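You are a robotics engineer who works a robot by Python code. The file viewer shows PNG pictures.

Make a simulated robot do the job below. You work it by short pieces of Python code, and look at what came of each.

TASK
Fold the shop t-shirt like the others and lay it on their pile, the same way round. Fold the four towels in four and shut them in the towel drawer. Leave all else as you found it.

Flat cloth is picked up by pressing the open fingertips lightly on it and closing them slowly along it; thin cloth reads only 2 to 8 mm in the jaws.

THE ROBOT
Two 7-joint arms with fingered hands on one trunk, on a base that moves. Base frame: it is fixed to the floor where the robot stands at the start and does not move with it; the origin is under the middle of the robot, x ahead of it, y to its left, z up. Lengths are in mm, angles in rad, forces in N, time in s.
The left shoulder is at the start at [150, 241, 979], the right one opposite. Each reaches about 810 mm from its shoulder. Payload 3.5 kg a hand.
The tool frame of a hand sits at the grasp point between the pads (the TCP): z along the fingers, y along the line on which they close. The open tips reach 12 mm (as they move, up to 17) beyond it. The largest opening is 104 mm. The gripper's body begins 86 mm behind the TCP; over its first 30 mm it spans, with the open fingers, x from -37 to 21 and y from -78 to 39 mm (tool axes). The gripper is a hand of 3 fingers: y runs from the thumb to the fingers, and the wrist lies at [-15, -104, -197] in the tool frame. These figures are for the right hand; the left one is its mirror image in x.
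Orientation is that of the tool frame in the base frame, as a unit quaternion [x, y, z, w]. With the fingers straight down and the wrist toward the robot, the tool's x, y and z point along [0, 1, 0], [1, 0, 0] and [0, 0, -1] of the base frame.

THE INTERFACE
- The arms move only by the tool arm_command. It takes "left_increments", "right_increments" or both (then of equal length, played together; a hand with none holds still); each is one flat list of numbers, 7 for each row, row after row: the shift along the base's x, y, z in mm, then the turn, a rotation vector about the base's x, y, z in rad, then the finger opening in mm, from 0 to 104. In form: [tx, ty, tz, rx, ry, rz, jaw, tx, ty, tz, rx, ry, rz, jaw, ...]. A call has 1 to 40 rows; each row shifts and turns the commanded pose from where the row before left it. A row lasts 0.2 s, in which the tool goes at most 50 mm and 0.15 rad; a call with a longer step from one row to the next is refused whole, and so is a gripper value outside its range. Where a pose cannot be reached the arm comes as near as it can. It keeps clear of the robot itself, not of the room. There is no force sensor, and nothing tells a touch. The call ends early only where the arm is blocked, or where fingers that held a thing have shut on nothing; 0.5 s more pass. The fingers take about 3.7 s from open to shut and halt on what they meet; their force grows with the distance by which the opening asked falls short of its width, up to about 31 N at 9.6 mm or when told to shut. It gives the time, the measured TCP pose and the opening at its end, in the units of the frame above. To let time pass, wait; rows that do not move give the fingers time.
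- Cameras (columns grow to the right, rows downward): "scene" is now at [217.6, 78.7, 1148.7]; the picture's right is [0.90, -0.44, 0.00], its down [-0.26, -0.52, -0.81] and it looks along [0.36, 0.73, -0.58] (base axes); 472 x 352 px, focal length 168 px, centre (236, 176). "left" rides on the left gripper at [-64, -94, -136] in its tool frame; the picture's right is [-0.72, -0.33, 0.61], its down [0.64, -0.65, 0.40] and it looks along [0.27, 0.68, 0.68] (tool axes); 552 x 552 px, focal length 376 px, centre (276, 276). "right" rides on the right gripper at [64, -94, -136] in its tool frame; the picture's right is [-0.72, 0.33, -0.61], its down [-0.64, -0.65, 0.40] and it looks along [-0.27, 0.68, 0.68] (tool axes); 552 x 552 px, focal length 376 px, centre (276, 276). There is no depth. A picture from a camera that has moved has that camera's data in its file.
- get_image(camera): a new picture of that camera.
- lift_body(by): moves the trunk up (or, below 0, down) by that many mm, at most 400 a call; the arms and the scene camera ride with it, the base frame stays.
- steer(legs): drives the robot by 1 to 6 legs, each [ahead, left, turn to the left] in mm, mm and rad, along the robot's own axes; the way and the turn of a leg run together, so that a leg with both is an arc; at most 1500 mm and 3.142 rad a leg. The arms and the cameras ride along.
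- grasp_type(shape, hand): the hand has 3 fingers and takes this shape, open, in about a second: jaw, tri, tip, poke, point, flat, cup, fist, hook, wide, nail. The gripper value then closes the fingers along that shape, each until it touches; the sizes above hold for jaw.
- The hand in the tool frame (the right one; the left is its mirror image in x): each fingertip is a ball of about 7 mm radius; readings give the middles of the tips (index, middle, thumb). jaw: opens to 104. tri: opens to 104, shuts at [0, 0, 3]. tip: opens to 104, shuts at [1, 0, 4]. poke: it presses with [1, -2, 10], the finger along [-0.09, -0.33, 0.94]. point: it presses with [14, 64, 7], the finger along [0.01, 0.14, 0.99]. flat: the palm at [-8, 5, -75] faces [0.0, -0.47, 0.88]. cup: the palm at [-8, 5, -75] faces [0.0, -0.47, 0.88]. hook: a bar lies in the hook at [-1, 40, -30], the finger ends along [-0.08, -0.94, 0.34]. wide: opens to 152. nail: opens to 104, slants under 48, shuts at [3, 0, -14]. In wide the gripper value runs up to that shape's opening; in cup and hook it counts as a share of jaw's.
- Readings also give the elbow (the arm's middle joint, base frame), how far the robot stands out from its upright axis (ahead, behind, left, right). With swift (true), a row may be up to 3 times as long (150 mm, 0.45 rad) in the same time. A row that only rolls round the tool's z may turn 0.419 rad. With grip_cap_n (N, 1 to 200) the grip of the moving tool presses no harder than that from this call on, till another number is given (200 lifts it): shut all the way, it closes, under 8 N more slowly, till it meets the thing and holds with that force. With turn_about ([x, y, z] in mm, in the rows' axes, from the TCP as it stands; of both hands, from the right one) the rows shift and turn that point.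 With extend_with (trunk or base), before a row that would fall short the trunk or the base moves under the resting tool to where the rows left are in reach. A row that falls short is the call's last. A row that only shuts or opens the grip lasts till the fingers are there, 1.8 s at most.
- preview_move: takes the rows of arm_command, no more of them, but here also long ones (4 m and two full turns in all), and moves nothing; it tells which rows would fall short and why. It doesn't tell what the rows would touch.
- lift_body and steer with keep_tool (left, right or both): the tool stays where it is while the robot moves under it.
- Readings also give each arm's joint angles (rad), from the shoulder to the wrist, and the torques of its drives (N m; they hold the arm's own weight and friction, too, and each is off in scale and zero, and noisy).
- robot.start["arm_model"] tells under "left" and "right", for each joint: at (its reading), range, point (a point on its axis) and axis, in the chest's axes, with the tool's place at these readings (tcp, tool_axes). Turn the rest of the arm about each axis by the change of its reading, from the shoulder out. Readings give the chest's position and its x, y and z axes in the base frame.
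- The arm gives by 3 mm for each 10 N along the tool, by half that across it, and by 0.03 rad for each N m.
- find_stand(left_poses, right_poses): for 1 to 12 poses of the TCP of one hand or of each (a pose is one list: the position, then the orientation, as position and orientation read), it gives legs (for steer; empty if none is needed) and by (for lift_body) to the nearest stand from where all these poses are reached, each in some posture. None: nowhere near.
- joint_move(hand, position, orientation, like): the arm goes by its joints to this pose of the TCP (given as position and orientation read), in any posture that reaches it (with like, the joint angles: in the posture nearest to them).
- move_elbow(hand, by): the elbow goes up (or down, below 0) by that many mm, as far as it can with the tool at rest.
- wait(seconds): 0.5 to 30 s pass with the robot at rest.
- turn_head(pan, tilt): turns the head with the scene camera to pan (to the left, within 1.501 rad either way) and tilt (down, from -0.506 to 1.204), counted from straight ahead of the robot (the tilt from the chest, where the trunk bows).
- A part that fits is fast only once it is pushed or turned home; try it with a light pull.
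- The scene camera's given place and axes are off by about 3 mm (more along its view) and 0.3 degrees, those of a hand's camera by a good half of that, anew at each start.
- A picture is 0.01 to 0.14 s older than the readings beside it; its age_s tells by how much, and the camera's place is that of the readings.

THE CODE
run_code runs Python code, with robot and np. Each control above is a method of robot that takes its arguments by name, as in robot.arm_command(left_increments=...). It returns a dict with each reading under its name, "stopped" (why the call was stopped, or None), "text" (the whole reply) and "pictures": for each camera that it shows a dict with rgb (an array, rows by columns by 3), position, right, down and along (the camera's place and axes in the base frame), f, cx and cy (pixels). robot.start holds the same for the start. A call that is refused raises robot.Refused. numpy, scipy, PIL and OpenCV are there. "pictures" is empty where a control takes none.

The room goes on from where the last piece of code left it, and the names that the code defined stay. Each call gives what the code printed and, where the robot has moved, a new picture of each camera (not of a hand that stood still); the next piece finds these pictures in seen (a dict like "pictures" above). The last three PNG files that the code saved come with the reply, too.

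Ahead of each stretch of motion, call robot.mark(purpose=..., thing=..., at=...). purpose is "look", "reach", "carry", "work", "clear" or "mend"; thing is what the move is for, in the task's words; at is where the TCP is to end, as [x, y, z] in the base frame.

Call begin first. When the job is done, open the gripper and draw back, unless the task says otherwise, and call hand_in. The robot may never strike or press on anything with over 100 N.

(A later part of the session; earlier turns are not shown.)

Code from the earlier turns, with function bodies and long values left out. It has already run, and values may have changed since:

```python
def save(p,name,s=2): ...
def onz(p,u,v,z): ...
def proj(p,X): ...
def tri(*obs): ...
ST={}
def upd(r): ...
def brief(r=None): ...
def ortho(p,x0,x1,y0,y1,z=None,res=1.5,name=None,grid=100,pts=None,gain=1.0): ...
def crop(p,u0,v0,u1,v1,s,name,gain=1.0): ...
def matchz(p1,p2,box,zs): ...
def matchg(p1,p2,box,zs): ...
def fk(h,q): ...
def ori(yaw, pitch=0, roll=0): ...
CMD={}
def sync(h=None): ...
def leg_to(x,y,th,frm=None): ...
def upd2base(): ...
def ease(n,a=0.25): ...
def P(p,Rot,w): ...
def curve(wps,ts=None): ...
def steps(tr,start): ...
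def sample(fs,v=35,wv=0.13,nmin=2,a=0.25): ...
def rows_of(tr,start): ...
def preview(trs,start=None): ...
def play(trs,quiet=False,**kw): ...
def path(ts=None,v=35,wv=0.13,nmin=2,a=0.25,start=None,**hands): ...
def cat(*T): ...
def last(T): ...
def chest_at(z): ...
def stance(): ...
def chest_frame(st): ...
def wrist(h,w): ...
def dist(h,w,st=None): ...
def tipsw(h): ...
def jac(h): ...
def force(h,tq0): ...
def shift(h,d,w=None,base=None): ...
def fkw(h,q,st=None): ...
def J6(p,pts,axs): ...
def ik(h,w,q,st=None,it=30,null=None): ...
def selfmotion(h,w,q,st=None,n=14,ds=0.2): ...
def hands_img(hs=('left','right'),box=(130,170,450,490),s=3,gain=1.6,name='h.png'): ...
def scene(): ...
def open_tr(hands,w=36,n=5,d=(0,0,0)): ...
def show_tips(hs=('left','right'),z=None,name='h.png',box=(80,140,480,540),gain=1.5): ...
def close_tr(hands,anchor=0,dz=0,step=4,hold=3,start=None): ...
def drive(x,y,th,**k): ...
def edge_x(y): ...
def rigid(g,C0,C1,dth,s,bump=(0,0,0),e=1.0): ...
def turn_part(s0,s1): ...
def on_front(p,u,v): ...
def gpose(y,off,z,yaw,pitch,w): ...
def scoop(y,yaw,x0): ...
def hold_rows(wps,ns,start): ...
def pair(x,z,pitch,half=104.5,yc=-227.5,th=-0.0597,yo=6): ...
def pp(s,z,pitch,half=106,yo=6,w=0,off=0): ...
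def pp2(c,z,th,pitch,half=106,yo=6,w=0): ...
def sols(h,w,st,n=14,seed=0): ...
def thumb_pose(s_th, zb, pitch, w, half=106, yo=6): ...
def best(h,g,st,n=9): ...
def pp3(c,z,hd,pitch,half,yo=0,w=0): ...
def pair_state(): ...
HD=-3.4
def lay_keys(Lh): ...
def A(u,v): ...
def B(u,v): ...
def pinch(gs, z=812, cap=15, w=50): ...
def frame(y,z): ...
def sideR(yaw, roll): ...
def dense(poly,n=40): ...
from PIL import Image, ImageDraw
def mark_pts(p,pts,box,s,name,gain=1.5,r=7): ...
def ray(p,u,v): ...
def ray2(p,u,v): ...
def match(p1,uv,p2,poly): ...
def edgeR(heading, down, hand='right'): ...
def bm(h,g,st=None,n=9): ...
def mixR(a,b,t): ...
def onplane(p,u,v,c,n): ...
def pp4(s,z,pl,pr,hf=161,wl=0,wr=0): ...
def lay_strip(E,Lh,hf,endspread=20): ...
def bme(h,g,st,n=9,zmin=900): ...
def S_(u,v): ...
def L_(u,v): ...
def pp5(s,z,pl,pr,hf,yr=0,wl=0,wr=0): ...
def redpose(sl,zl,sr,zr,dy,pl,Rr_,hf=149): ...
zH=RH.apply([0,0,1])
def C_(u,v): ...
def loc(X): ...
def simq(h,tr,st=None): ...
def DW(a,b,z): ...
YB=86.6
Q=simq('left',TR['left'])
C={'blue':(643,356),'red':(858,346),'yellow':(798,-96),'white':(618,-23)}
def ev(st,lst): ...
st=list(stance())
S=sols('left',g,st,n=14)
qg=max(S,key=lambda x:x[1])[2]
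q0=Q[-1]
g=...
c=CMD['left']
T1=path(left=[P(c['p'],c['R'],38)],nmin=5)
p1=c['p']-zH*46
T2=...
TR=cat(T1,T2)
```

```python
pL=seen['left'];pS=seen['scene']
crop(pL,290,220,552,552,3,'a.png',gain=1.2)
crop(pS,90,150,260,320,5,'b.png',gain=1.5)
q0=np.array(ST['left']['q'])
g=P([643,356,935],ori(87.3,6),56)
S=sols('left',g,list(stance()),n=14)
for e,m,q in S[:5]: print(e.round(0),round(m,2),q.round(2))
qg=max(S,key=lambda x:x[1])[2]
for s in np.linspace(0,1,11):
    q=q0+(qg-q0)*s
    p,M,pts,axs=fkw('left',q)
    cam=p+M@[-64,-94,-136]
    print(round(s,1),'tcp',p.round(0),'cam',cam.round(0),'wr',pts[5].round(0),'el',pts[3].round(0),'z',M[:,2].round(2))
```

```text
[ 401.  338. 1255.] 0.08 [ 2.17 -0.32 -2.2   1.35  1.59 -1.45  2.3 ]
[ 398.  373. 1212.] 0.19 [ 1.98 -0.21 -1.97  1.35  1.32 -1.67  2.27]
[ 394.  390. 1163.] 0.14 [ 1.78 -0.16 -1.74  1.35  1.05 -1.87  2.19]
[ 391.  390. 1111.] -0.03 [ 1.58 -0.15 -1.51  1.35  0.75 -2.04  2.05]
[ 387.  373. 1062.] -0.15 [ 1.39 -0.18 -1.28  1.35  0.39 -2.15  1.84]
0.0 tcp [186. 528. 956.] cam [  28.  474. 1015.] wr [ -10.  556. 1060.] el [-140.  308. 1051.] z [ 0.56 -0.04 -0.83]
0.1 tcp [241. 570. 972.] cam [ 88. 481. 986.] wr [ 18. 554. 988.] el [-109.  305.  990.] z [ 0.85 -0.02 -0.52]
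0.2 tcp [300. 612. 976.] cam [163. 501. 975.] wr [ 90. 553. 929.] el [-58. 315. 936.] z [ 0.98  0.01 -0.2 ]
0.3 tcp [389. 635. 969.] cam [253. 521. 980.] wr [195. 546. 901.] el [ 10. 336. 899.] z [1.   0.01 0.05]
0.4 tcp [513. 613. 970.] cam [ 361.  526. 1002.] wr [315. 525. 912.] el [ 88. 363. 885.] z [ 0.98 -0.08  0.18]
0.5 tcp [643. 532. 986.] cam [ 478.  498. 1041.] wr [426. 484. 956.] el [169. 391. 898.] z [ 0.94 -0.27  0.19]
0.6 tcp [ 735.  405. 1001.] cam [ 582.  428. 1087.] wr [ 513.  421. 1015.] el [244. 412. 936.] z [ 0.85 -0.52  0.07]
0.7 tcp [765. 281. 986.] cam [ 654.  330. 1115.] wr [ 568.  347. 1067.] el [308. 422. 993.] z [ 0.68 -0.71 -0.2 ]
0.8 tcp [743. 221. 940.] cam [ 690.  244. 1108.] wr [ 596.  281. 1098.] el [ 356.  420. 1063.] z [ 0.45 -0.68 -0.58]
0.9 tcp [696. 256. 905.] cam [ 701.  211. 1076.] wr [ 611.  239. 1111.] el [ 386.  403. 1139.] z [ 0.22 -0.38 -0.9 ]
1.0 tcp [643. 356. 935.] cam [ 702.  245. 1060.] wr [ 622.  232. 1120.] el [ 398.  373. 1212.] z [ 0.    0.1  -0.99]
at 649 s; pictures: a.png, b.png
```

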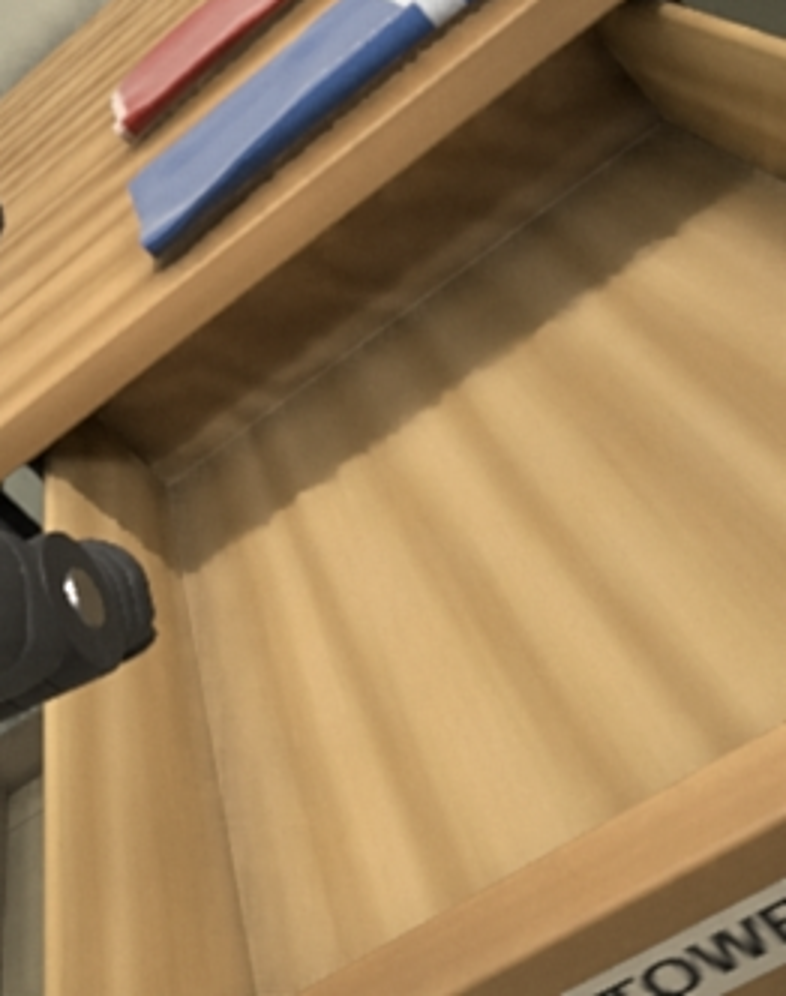

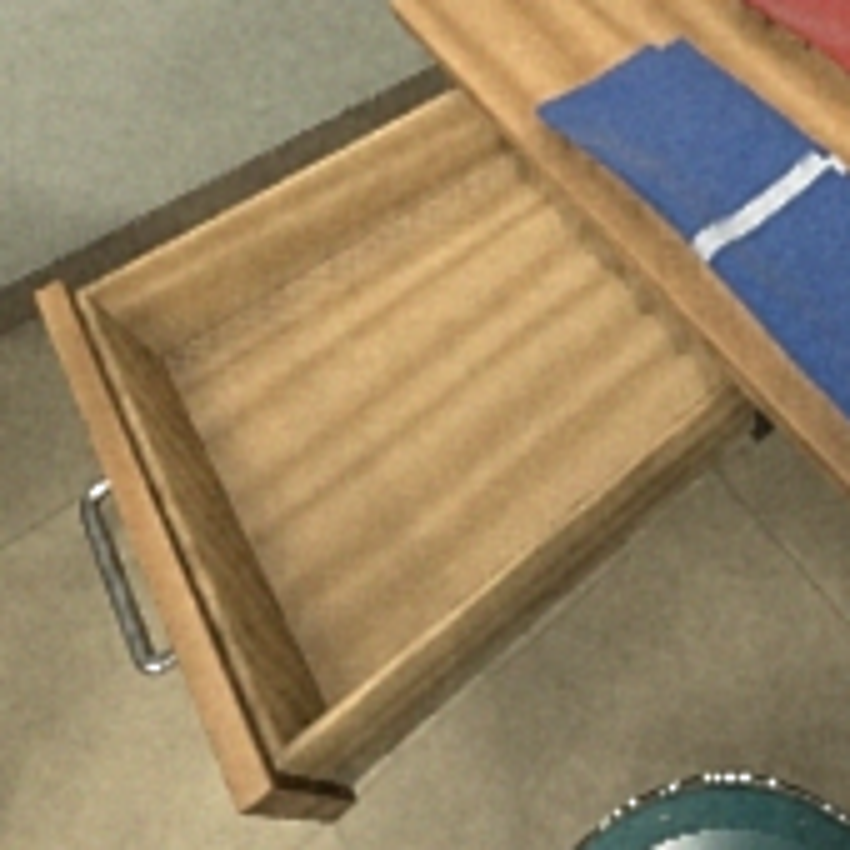

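```python
A=(290+168/3,220+486/3);B=(290+662/3,220+122/3);Cc=(290+254/3,220+990/3)
for z in(640,646,652,658,664):
    print(z,'back-left',loc(onz(pL,*A,z)),'back-right',loc(onz(pL,*B,z)),'left',loc(onz(pL,*Cc,z)),'| scene fl',loc(onz(pS,90+163/5,150+352/5,z)),'sc2',loc(onz(pS,90+490/5,150+135/5,z)))
for z in(750,757,764):
    print(z,'walltop L',loc(onz(pL,290+47/3,220+700/3,z)),'scene',loc(onz(pS,90+270/5,150+186/5,z)),'near wall',loc(onz(pS,90+500/5,150+565/5,z)),loc(onz(pL,290+720/3,220+14/3,z)))
g=P([500,450,950],ori(65,-3),56)
S=sols('left',g,list(stance()),n=14)
for e,m,q in S[:6]: print(e.round(0),round(m,2),q.round(2))
qg=max(S,key=lambda x:x[1])[2]
for s in np.linspace(0,1,11):
    q=q0+(qg-q0)*s
    p,M,pts,axs=fkw('left',q)
    cam=p+M@[-64,-94,-136]
    print(round(s,1),'tcp',p.round(0),'cam',cam.round(0),'wr',pts[5].round(0),'el',pts[3].round(0),'z',M[:,2].round(2))
```

```text
640 back-left [129.5 187.2 640. ] back-right [ 130.6 -182.7  640. ] left [-203.5  188.3  640. ] | scene fl [-310.9  197.3  640. ] sc2 [ 27.8 227.2 640. ]
646 back-left [119.1 183.5 646. ] back-right [ 120.2 -180.5  646. ] left [-208.6  184.5  646. ] | scene fl [-309.6  192.2  646. ] sc2 [ 26.  221.8 646. ]
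652 back-left [108.6 179.7 652. ] back-right [ 109.7 -178.4  652. ] left [-213.8  180.7  652. ] | scene fl [-308.3  187.1  652. ] sc2 [ 24.3 216.4 652. ]
658 back-left [ 98.2 176.  658. ] back-right [  99.3 -176.2  658. ] left [-218.9  177.   658. ] | scene fl [-307.  182.  658.] sc2 [ 22.5 211.1 658. ]
664 back-left [ 87.8 172.2 664. ] back-right [  88.8 -174.   664. ] left [-224.   173.2  664. ] | scene fl [-305.7  176.8  664. ] sc2 [ 20.8 205.7 664. ]
750 walltop L [-142.3  195.   750. ] scene [-171.   200.4  750. ] near wall [-179.3 -177.9  750. ] [ -17.9 -196.4  750. ]
757 walltop L [-152.3  188.6  757. ] scene [-171.   193.2  757. ] near wall [-179.1 -180.3  757. ] [ -31.2 -192.4  757. ]
764 walltop L [-162.4  182.2  764. ] scene [-170.9  186.1  764. ] near wall [-179.  -182.8  764. ] [ -44.6 -188.5  764. ]
[ 232.  489. 1287.] 0.37 [ 2.29  0.45 -2.2   2.09  1.24 -1.23  2.02]
[ 221.  513. 1237.] 0.42 [ 2.09  0.55 -1.97  2.09  1.15 -1.43  1.94]
[ 215.  525. 1188.] 0.41 [ 1.88  0.6  -1.74  2.09  1.06 -1.6   1.85]
[ 214.  526. 1140.] 0.25 [ 1.67  0.61 -1.51  2.09  0.95 -1.75  1.76]
[ 217.  519. 1091.] 0.11 [ 1.47  0.58 -1.28  2.09  0.83 -1.9   1.64]
[ 224.  500. 1042.] -0.03 [ 1.26  0.5  -1.05  2.09  0.66 -2.04  1.47]
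0.0 tcp [186. 528. 956.] cam [  28.  474. 1015.] wr [ -10.  556. 1060.] el [-140.  308. 1051.] z [ 0.56 -0.04 -0.83]
0.1 tcp [267. 546. 995.] cam [ 104.  477. 1004.] wr [  45.  558. 1017.] el [-110.  325. 1001.] z [ 0.83 -0.06 -0.56]
0.2 tcp [ 338.  561. 1040.] cam [ 181.  481. 1019.] wr [118. 557. 996.] el [-69. 352. 963.] z [ 0.96 -0.11 -0.27]
0.3 tcp [ 409.  565. 1079.] cam [ 254.  482. 1051.] wr [201. 549. 998.] el [-18. 385. 941.] z [ 0.98 -0.17 -0.06]
0.4 tcp [ 485.  546. 1109.] cam [ 324.  473. 1092.] wr [ 280.  529. 1021.] el [ 36. 421. 937.] z [ 0.96 -0.27  0.05]
0.5 tcp [ 560.  498. 1124.] cam [ 390.  449. 1133.] wr [ 347.  497. 1055.] el [ 90. 456. 953.] z [ 0.91 -0.4   0.04]
0.6 tcp [ 618.  429. 1116.] cam [ 448.  408. 1163.] wr [ 398.  457. 1091.] el [139. 487. 987.] z [ 0.84 -0.54 -0.1 ]
0.7 tcp [ 644.  365. 1078.] cam [ 494.  359. 1173.] wr [ 430.  415. 1119.] el [ 180.  510. 1037.] z [ 0.71 -0.61 -0.35]
0.8 tcp [ 631.  339. 1017.] cam [ 523.  320. 1156.] wr [ 447.  382. 1136.] el [ 208.  523. 1098.] z [ 0.52 -0.55 -0.65]
0.9 tcp [582. 372. 963.] cam [ 533.  311. 1122.] wr [ 451.  366. 1144.] el [ 222.  524. 1167.] z [ 0.28 -0.34 -0.9 ]
1.0 tcp [500. 450. 950.] cam [ 521.  344. 1091.] wr [ 447.  371. 1152.] el [ 221.  513. 1237.] z [-0.02 -0.05 -1.  ]
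at 649 s; pictures: none, as the robot has not moved
```

```python
g=P([500,450,950],ori(65,-3),56)
robot.mark(purpose='reach',thing='blue towel',at=[643,356,816])
r=upd(robot.joint_move(hand='left',position=[float(x) for x in g['p']],orientation=[float(x) for x in g['R'].as_quat()],like=[1.95,0.58,-1.85,2.09,1.1,-1.52,1.9]))
sync(); brief(r)
gl=lambda z,w=56,pi=0:P([643,356,z],ori(87.3,pi),w)
gr=lambda z,w=56,pi=0:P([858,346,z],ori(85,pi),w)
T=path(left=[P([615,372,905],ori(84,-1),56),gl(850)],right=[P([860,325,905],ori(79,0),56),gr(850)],ts=[0,0.62,1],v=32)
preview(T)
T2=path(left=[gl(816)],right=[gr(816)],start=last(T))
T3=path(left=[gl(900,0),P([625,375,1045],ori(87,-4),0)],right=[gr(900,0),P([835,350,1045],ori(86,0),0)],start=last(T2),v=35)
preview(cat(T,T2,T3))
```

```text
left [499.6 450.4 949.8] [ 0.216  0.976 -0.027 -0.005] w 54.3 q [1.918, 0.597, -1.778, 2.093, 1.075, -1.567, 1.868] el [215.0, 524.0, 1196.0]
right [862.2 218.2 974.8] [0.379 0.925 0.018 0.006] w 45.3 q [1.913, 1.035, -1.751, 1.855, 1.1, -1.072, 0.965] el [774.0, -151.0, 1181.0]
base [249.9, 9.5, 0.791] chest [ 291.2   51.1 1158.4] t 653.8
preview(11 rows,k=1): every row is in reach
preview(25 rows,k=1): every row is in reach
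at 654 s; pictures: scene, left
```

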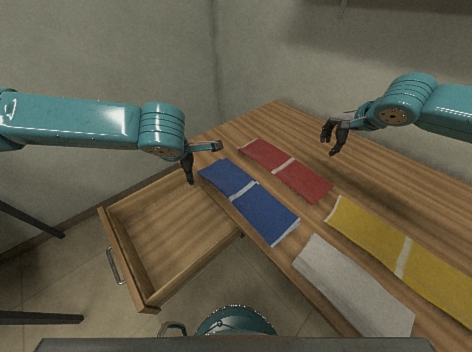

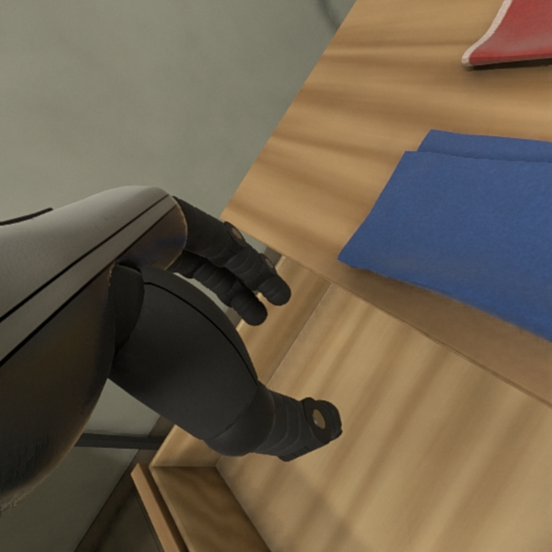

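```python
pL2=seen['left']
crop(pL2,120,400,320,552,5,'a.png',gain=1.6)
for z in (652,658,664): print(z,loc(onz(pL2,216,467,z)),loc(onz(pL2,330,286,z)))
print('blue end',onz(pL2,339,259,808).round(0),onz(pL2,405,152,808).round(0),onz(pL2,431,130,804).round(0))
robot.mark(purpose='reach',thing='blue and red towels, middles of the strips',at=[643,356,816])
T=path(left=[P([615,372,905],ori(84,-1),56),gl(850)],right=[P([860,325,905],ori(79,0),56),gr(850)],ts=[0,0.62,1],v=32)
r=play(T)
```

```text
652 [-308.2  177.5  652. ] [  0.9 180.  652. ]
658 [-304.3  173.   658. ] [  0.6 175.5 658. ]
664 [-300.4  168.6  664. ] [  0.3 171.1 664. ]
blue end [576. 561. 808.] [695. 556. 808.] [724. 546. 804.]
left p [643.9 355.2 850. ] err [ 0.9 -0.8  0. ] rot 0.007 w 54.3 tips [[-5.4, 33.7, 3.9], [10.9, 34.0, 4.4], [0.4, -35.0, 3.3]] 
   q [1.546, -0.134, -1.705, 1.267, 0.88, -1.777, 2.142] tq [13.22, -0.89, 4.4, 0.32, -0.55, -0.32, 0.14] el [386.0, 391.0, 1095.0]
right p [858.3 345.7 849.7] err [ 0.3 -0.3 -0.3] rot 0.003 w 54.9 tips [[6.3, 34.3, 4.0], [-10.9, 34.4, 4.7], [0.4, -35.6, 3.0]] 
   q [1.557, 0.569, -1.62, 1.058, 1.679, -0.735, -0.284] tq [13.91, 0.96, 5.07, 0.84, 0.12, 0.52, 0.11] el [761.0, -14.0, 1105.0]
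at 656 s; pictures: scene, right, left, a.png
```

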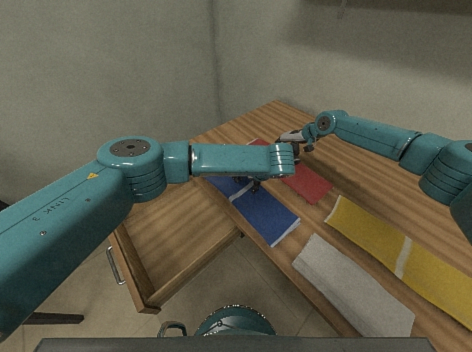

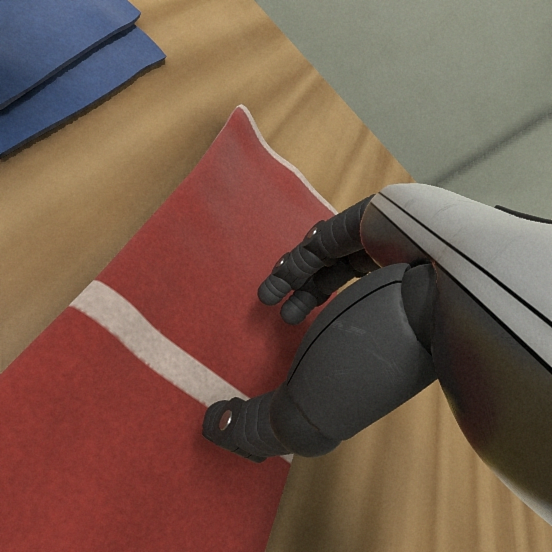

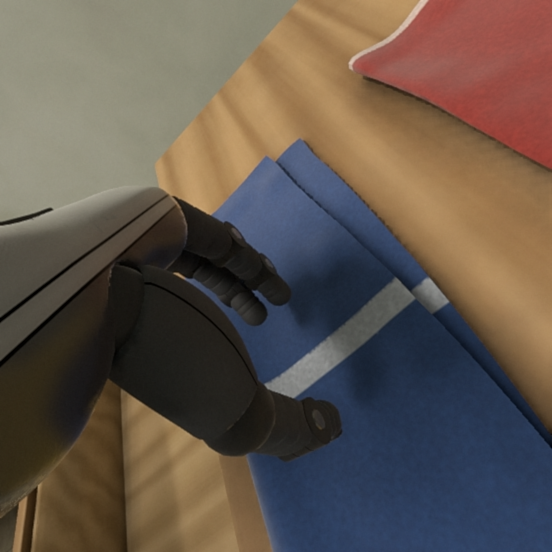

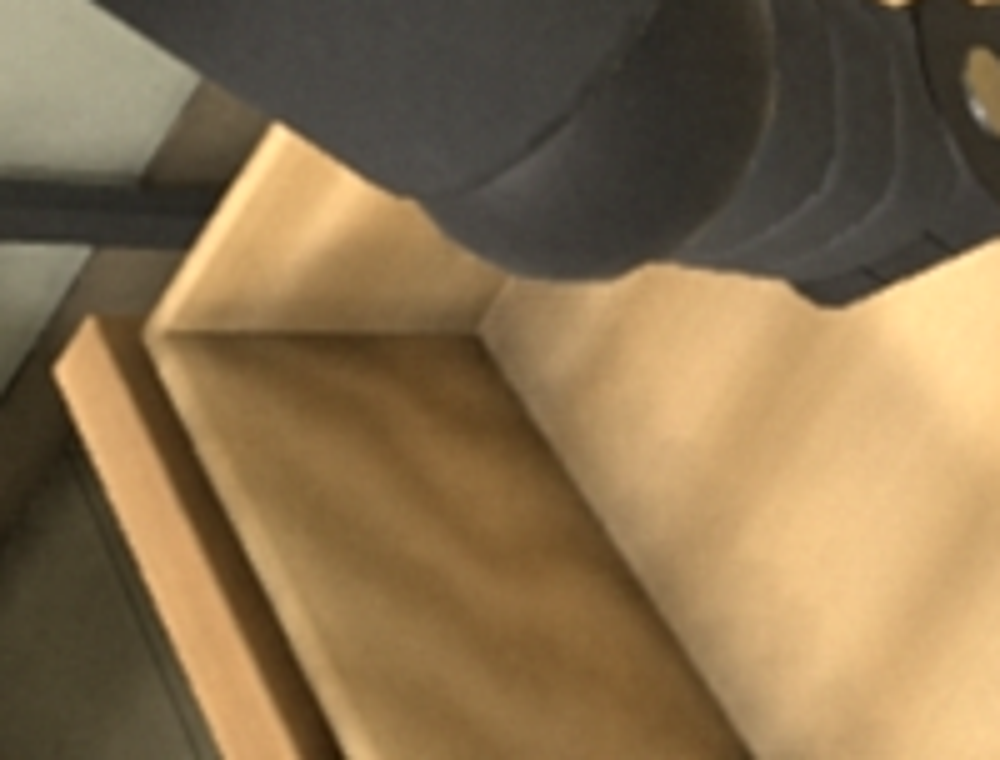

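```python
ortho(seen['left'],540,760,240,580,z=809,res=0.5,name='a.png',grid=20,pts=[(643,356),(644.6,390),(641.4,321)],gain=1.5)
ortho(seen['right'],760,960,220,580,z=809,res=0.5,name='b.png',grid=20,pts=[(858,346),(861,380),(855,311)],gain=1.3)
```

```text
at 656 s; pictures: a.png, b.png
```

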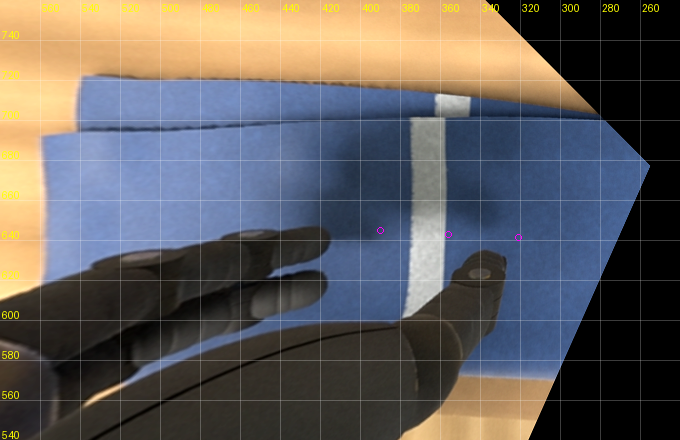

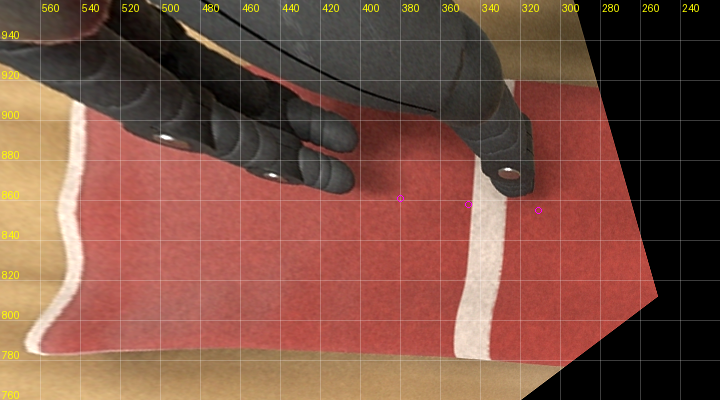

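```python
robot.mark(purpose='reach',thing='blue and red towels, pinch at the midline',at=[640,356,816])
pinch({'left':((640,356),ori(88,0)),'right':((854,345),ori(85,0))},z=816,cap=15,w=56)
brief()
```

```text
preview(5 rows,k=1): every row is in reach
{'left': array([640.8, 356.1, 817.8]), 'right': array([854.4, 345.3, 818.3])}
{'left': (14.9, np.float64(819.0)), 'right': (12.6, np.float64(818.9))}
left [640.2 356.7 819. ] [ 0.018  1.     0.003 -0.001] w 14.9 q [1.454, -0.136, -1.689, 1.229, 0.782, -1.766, 2.136] el [382.0, 386.0, 1068.0]
right [853.6 344.8 818.9] [0.044 0.999 0.002 0.002] w 12.6 q [1.499, 0.553, -1.62, 1.035, 1.663, -0.682, -0.297] el [757.0, -11.0, 1088.0]
base [249.9, 9.6, 0.791] chest [ 291.    50.9 1158.1] t 662.8
at 663 s; pictures: scene, right, left
```

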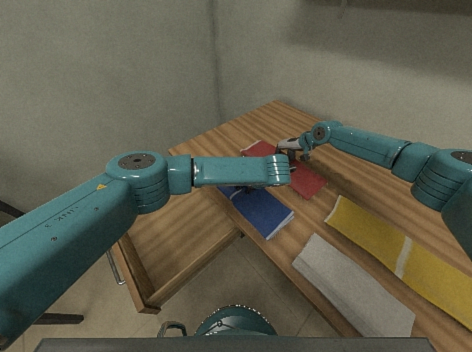

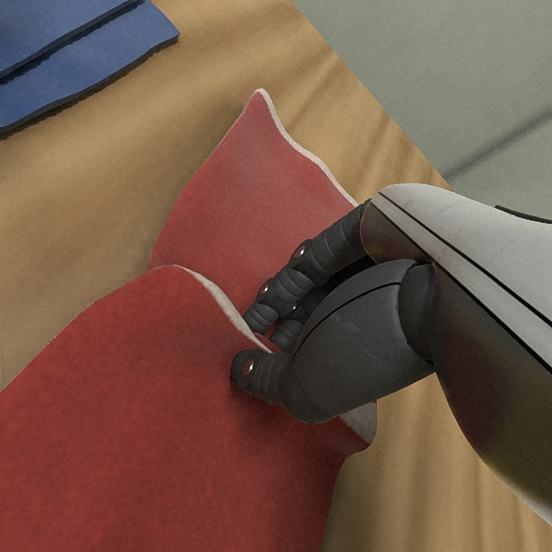

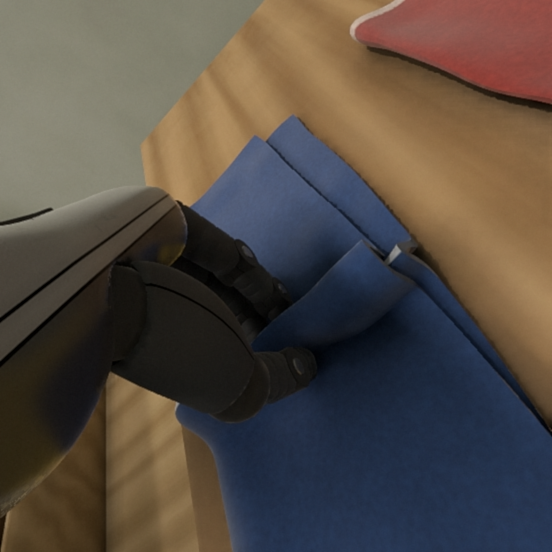

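```python
ortho(seen['left'],540,760,240,580,z=809,res=0.5,name='a.png',grid=20,gain=1.7)
ortho(seen['right'],760,960,220,580,z=809,res=0.5,name='b.png',grid=20,gain=1.3)
crop(seen['left'],230,190,480,420,4,'c.png',gain=2.4)
print(ST['left']['tips'],ST['right']['tips'])
```

```text
[[-6.1, 12.6, 2.7], [10.8, 14.9, 3.1], [-0.8, -9.3, 0.9]] [[6.2, 11.8, 3.7], [-10.9, 11.7, 2.4], [1.2, -10.6, 1.6]]
at 663 s; pictures: a.png, b.png, c.png
```

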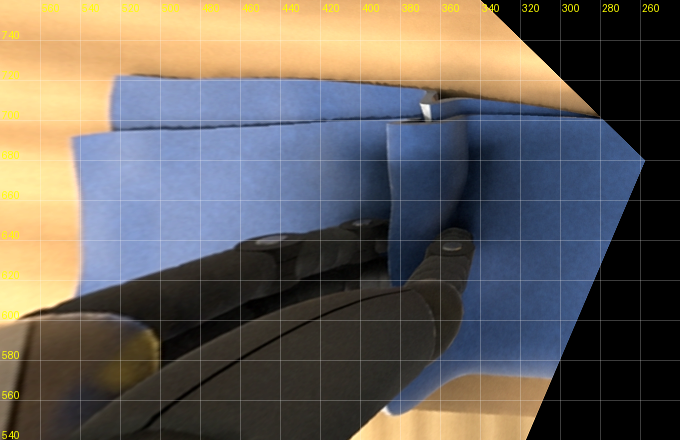

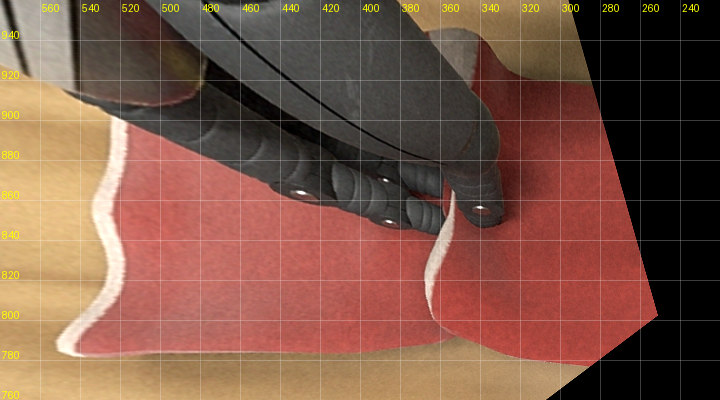

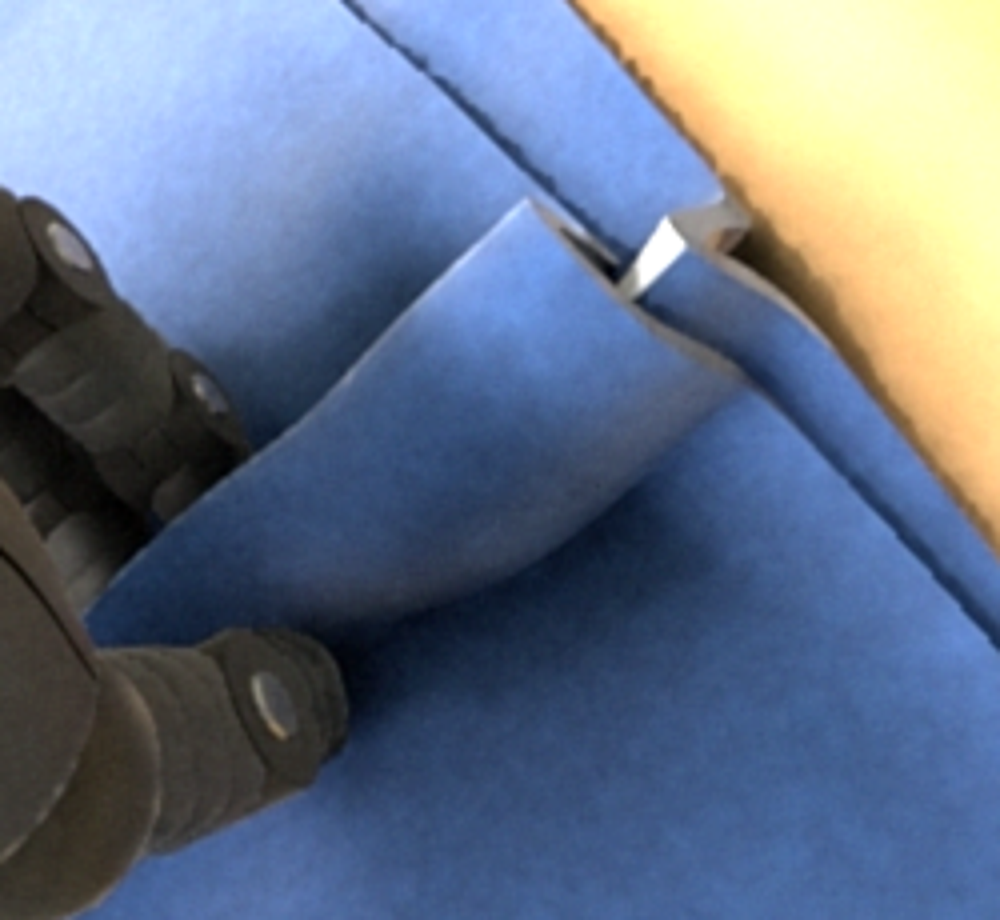

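```python
robot.mark(purpose='work',thing='fold blue and red towels a second time by lifting their middles',at=[640,356,1040])
T=path(left=[P([640,356,895],ori(88,0),0)],right=[P([854,345,895],ori(85,0),0)],v=14)
assert preview(T)
r=play(T,grip_cap_n=20)
```

```text
preview(8 rows,k=1): every row is in reach
left p [640.6 355.7 896.1] err [ 0.6 -0.3  1.1] rot 0.005 w 9.5 tips [[-5.2, 12.5, 3.8], [10.1, 13.5, 4.3], [-1.1, -8.0, 1.9]] 
   q [1.567, -0.112, -1.573, 1.332, 0.85, -1.909, 2.098] tq [13.64, -1.87, 4.84, 0.45, -0.48, -0.4, 0.1] el [384.0, 398.0, 1104.0]
right p [853.8 345.  895.7] err [-0.2  0.   0.7] rot 0.004 w 6.7 tips [[7.4, 10.6, 4.3], [-10.2, 11.4, 3.9], [1.2, -10.6, 1.6]] 
   q [1.651, 0.607, -1.634, 1.148, 1.674, -0.798, -0.206] tq [14.14, 1.51, 5.33, 0.45, 0.2, 0.41, 0.06] el [767.0, -22.0, 1130.0]
at 665 s; pictures: scene, right, left
```

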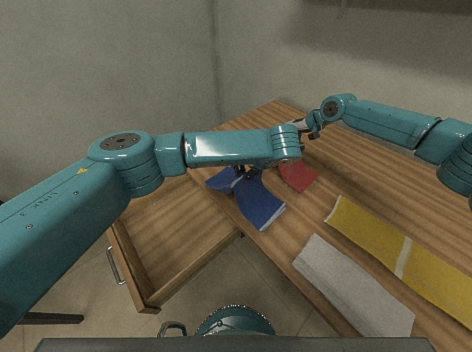

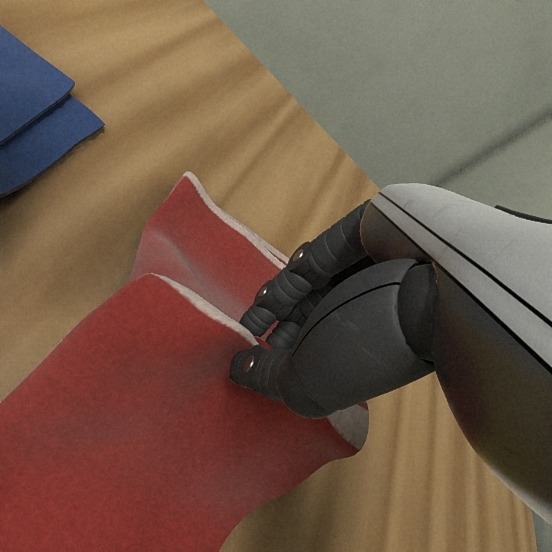

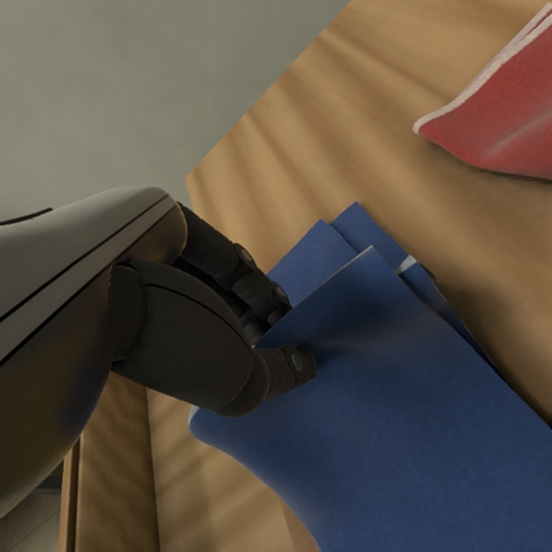

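```python
T=path(left=[P([634,360,975],ori(84,-3),0),P([612,378,1045],ori(76,-4),0)],right=[P([852,346,975],ori(83,0),0),P([838,340,1045],ori(74,0),0)],v=20)
assert preview(T)
r=play(T,grip_cap_n=20)
Image.fromarray(np.asarray(scene()['rgb']).astype(np.uint8)).resize((1416,1056),Image.BICUBIC).save('s.png')
```

```text
preview(11 rows,k=1): every row is in reach
left p [ 612.1  378.4 1045.6] err [0.1 0.4 0.6] rot 0.007 w 8.5 tips [[-7.3, 11.4, 3.9], [11.7, 11.7, 3.1], [-2.7, -9.3, 2.0]] 
   q [2.037, 0.094, -1.621, 1.543, 1.332, -1.784, 1.922] tq [13.78, 1.35, 5.25, -1.77, -0.57, -0.24, 0.15] el [338.0, 440.0, 1244.0]
right p [ 837.8  340.  1045.6] err [-0.2  0.   0.6] rot 0.005 w 6.5 tips [[7.4, 10.6, 4.3], [-10.2, 11.4, 3.9], [0.0, -9.3, 2.2]] 
   q [1.955, 0.646, -1.639, 1.323, 1.593, -1.038, 0.208] tq [13.4, -0.77, 5.54, -1.19, 0.04, 0.53, 0.03] el [766.0, -37.0, 1210.0]
at 668 s; pictures: scene, right, left, s.png
```

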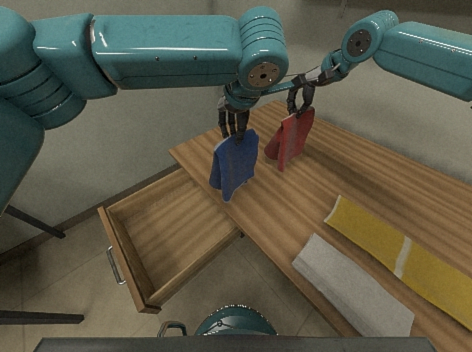

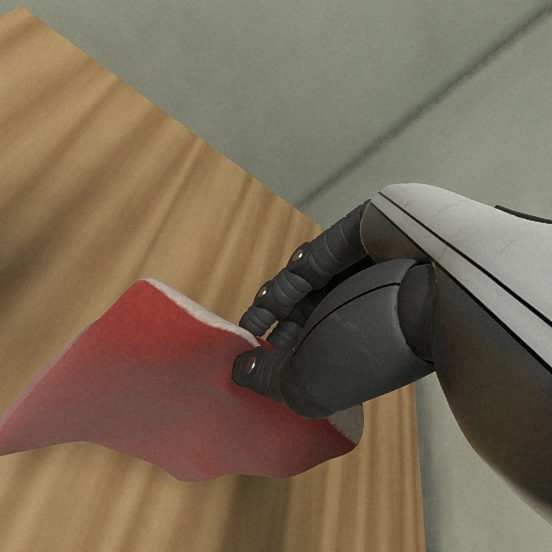

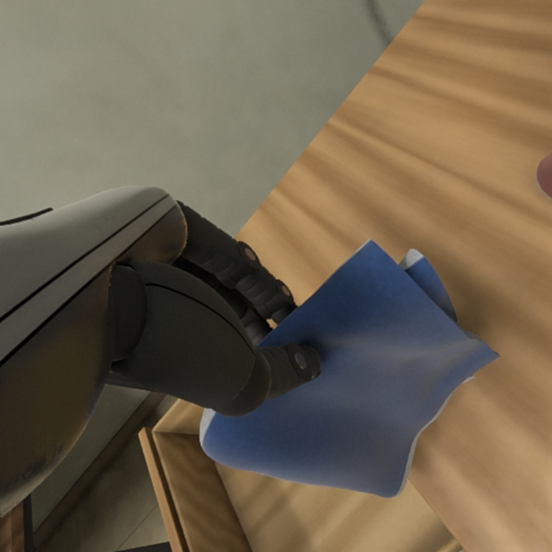

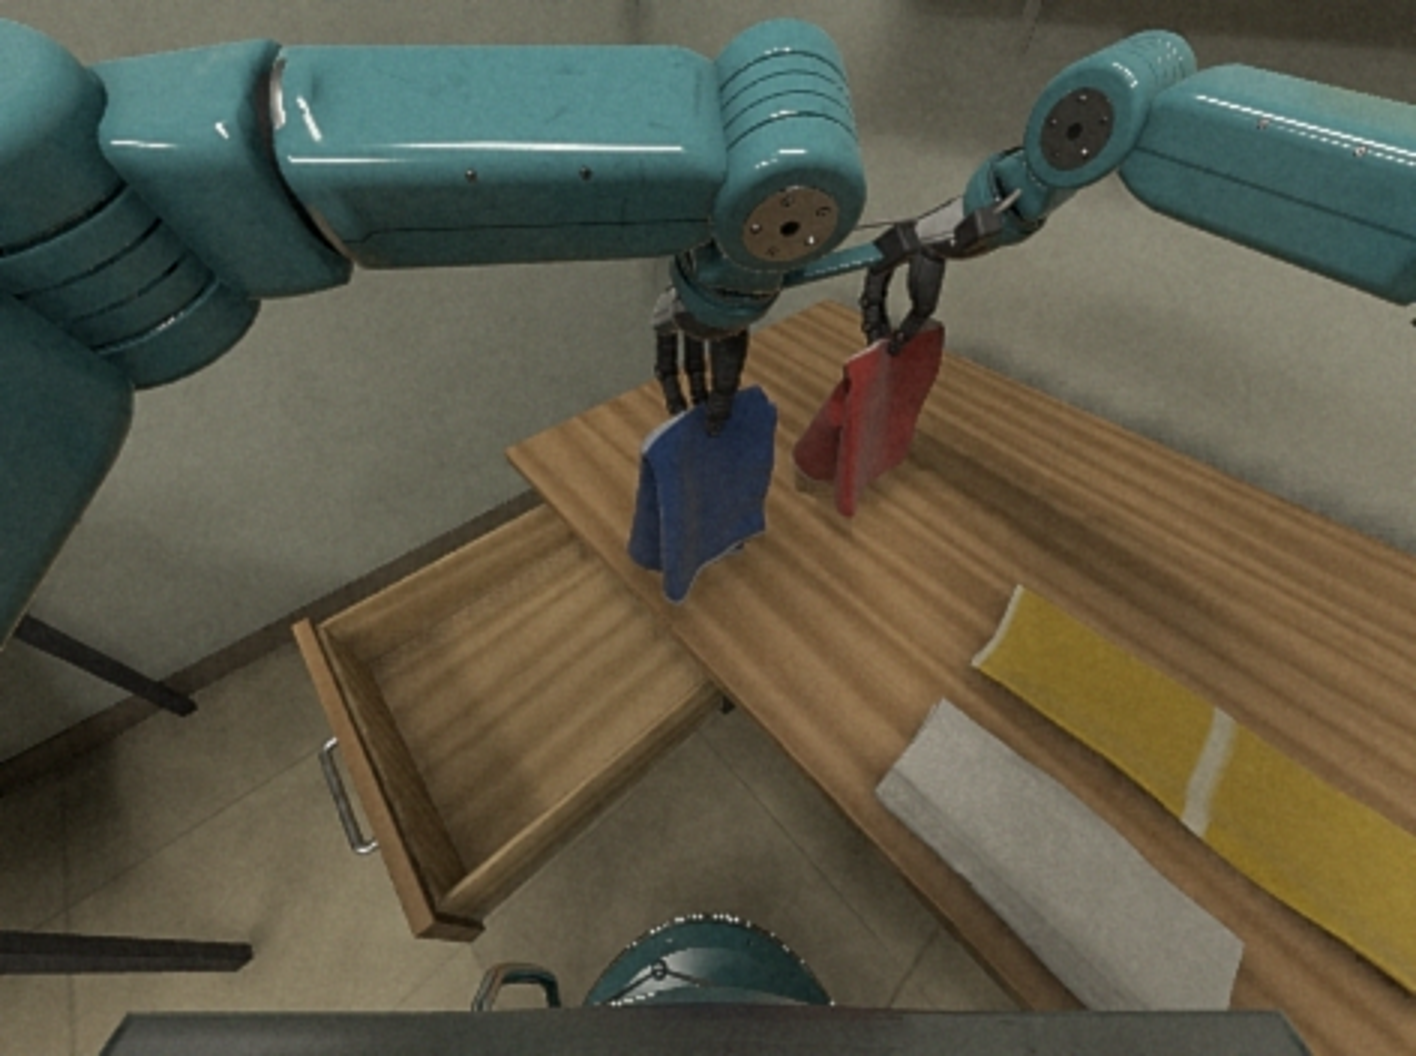

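```python
pS=scene();pL=seen['left'];pR=seen['right']
crop(pS,195,95,325,210,8,'a.png',gain=1.7)
print('blue near-half fold corner',tri((pS,677/3,602/3),(pL,395,496)))
print('blue near-half open corner',tri((pS,765/3,528/3),(pL,499,356)))
print('blue top open corner',tri((pS,760/3,389/3),(pL,371,240)))
print('blue top fold corner',tri((pS,643/3,452/3),(pL,203,445)))
print('red near fold corner',tri((pS,848/3,516/3),(pR,-5,456)))
print(ST['left']['p'],ST['right']['p'])
for z in(850,860): print(z,onz(pS,630/3,552/3,z).round(0),onz(pS,795/3,462/3,z).round(0))
```

```text
blue near-half fold corner (array([545.4, 347.3, 868. ]), [array([1.2, 0.6]), array([-5.4, -2.7])])
blue near-half open corner (array([678. , 350.2, 878.3]), [array([-0.3, -0.1]), array([1.7, 0.5])])
blue top open corner (array([ 674.6,  373.4, 1053.2]), [array([-0.6, -0.6]), array([5. , 2.5])])
blue top fold corner (array([ 548.3,  383.4, 1046.6]), [array([0.1, 0.2]), array([-0.9, -0.5])])
red near fold corner (array([767. , 294.7, 871.9]), [array([0.3, 0.1]), array([ 0.2, -2.2])])
[ 612.1  378.4 1045.6] [ 837.8  340.  1045.6]
850 [559. 450. 850.] [819. 414. 850.]
860 [555. 443. 860.] [809. 407. 860.]
at 670 s; pictures: a.png
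```

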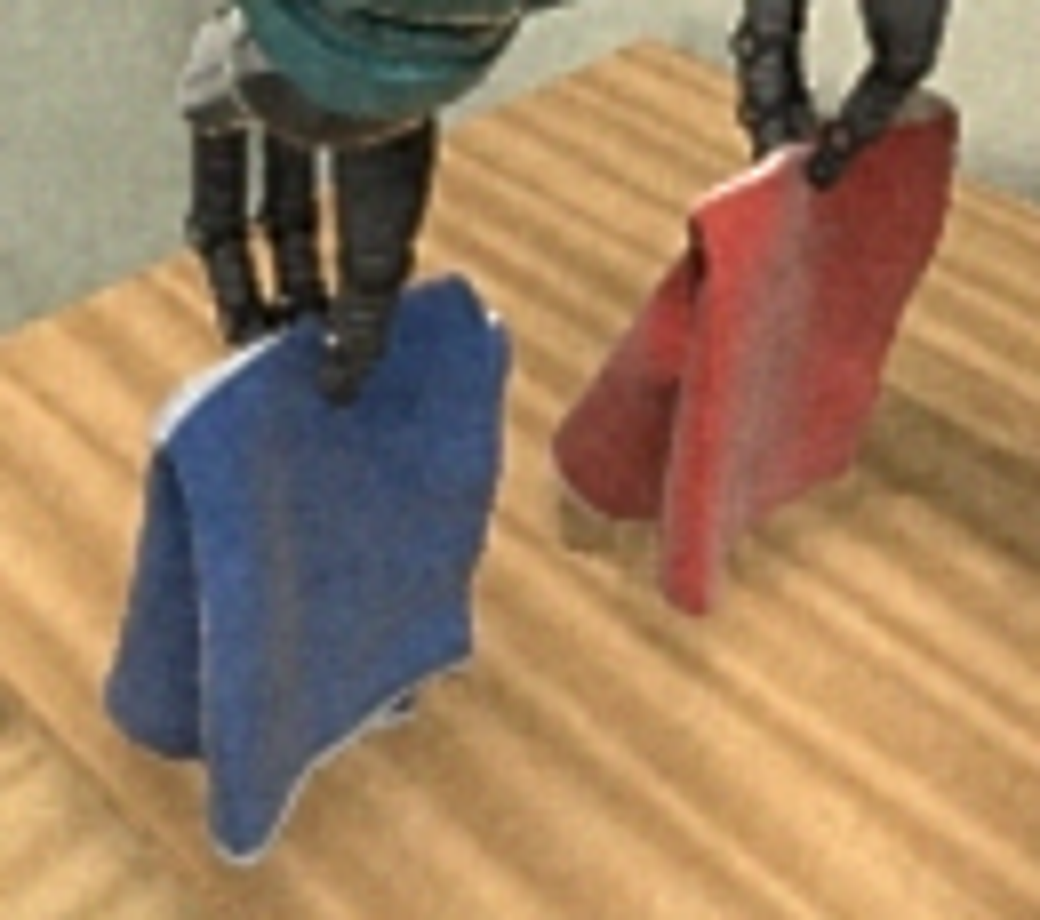

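```python
robot.mark(purpose='carry',thing='blue and red towels to the towel drawer',at=[float(x) for x in DW(-232,-54,686)])
r=drive(260,2,1.32)
print(loc(ST['left']['p']),loc(ST['right']['p']))
Image.fromarray(np.asarray(scene()['rgb']).astype(np.uint8)).resize((1416,1056),Image.BICUBIC).save('s.png')
```

```text
left [ 383.   506.2 1045.4] [-0.146  0.989 -0.034  0.003] w 7.0 q [2.037, 0.094, -1.621, 1.543, 1.33, -1.782, 1.922] el [116.0, 419.0, 1244.0]
right [ 596.4  588.5 1045.5] [-0.126  0.992  0.     0.002] w 6.3 q [1.955, 0.644, -1.639, 1.321, 1.593, -1.038, 0.208] el [727.0, 228.0, 1210.0]
base [255.6, 2.3, 1.324] chest [ 273.6   60.8 1160.1] t 671.4
stance [ 259.007    2.621    1.325 1160.1  ]
[-171.4    6.  1045.4] [  36.7  100.9 1045.5]
at 672 s; pictures: scene, right, left, s.png
```

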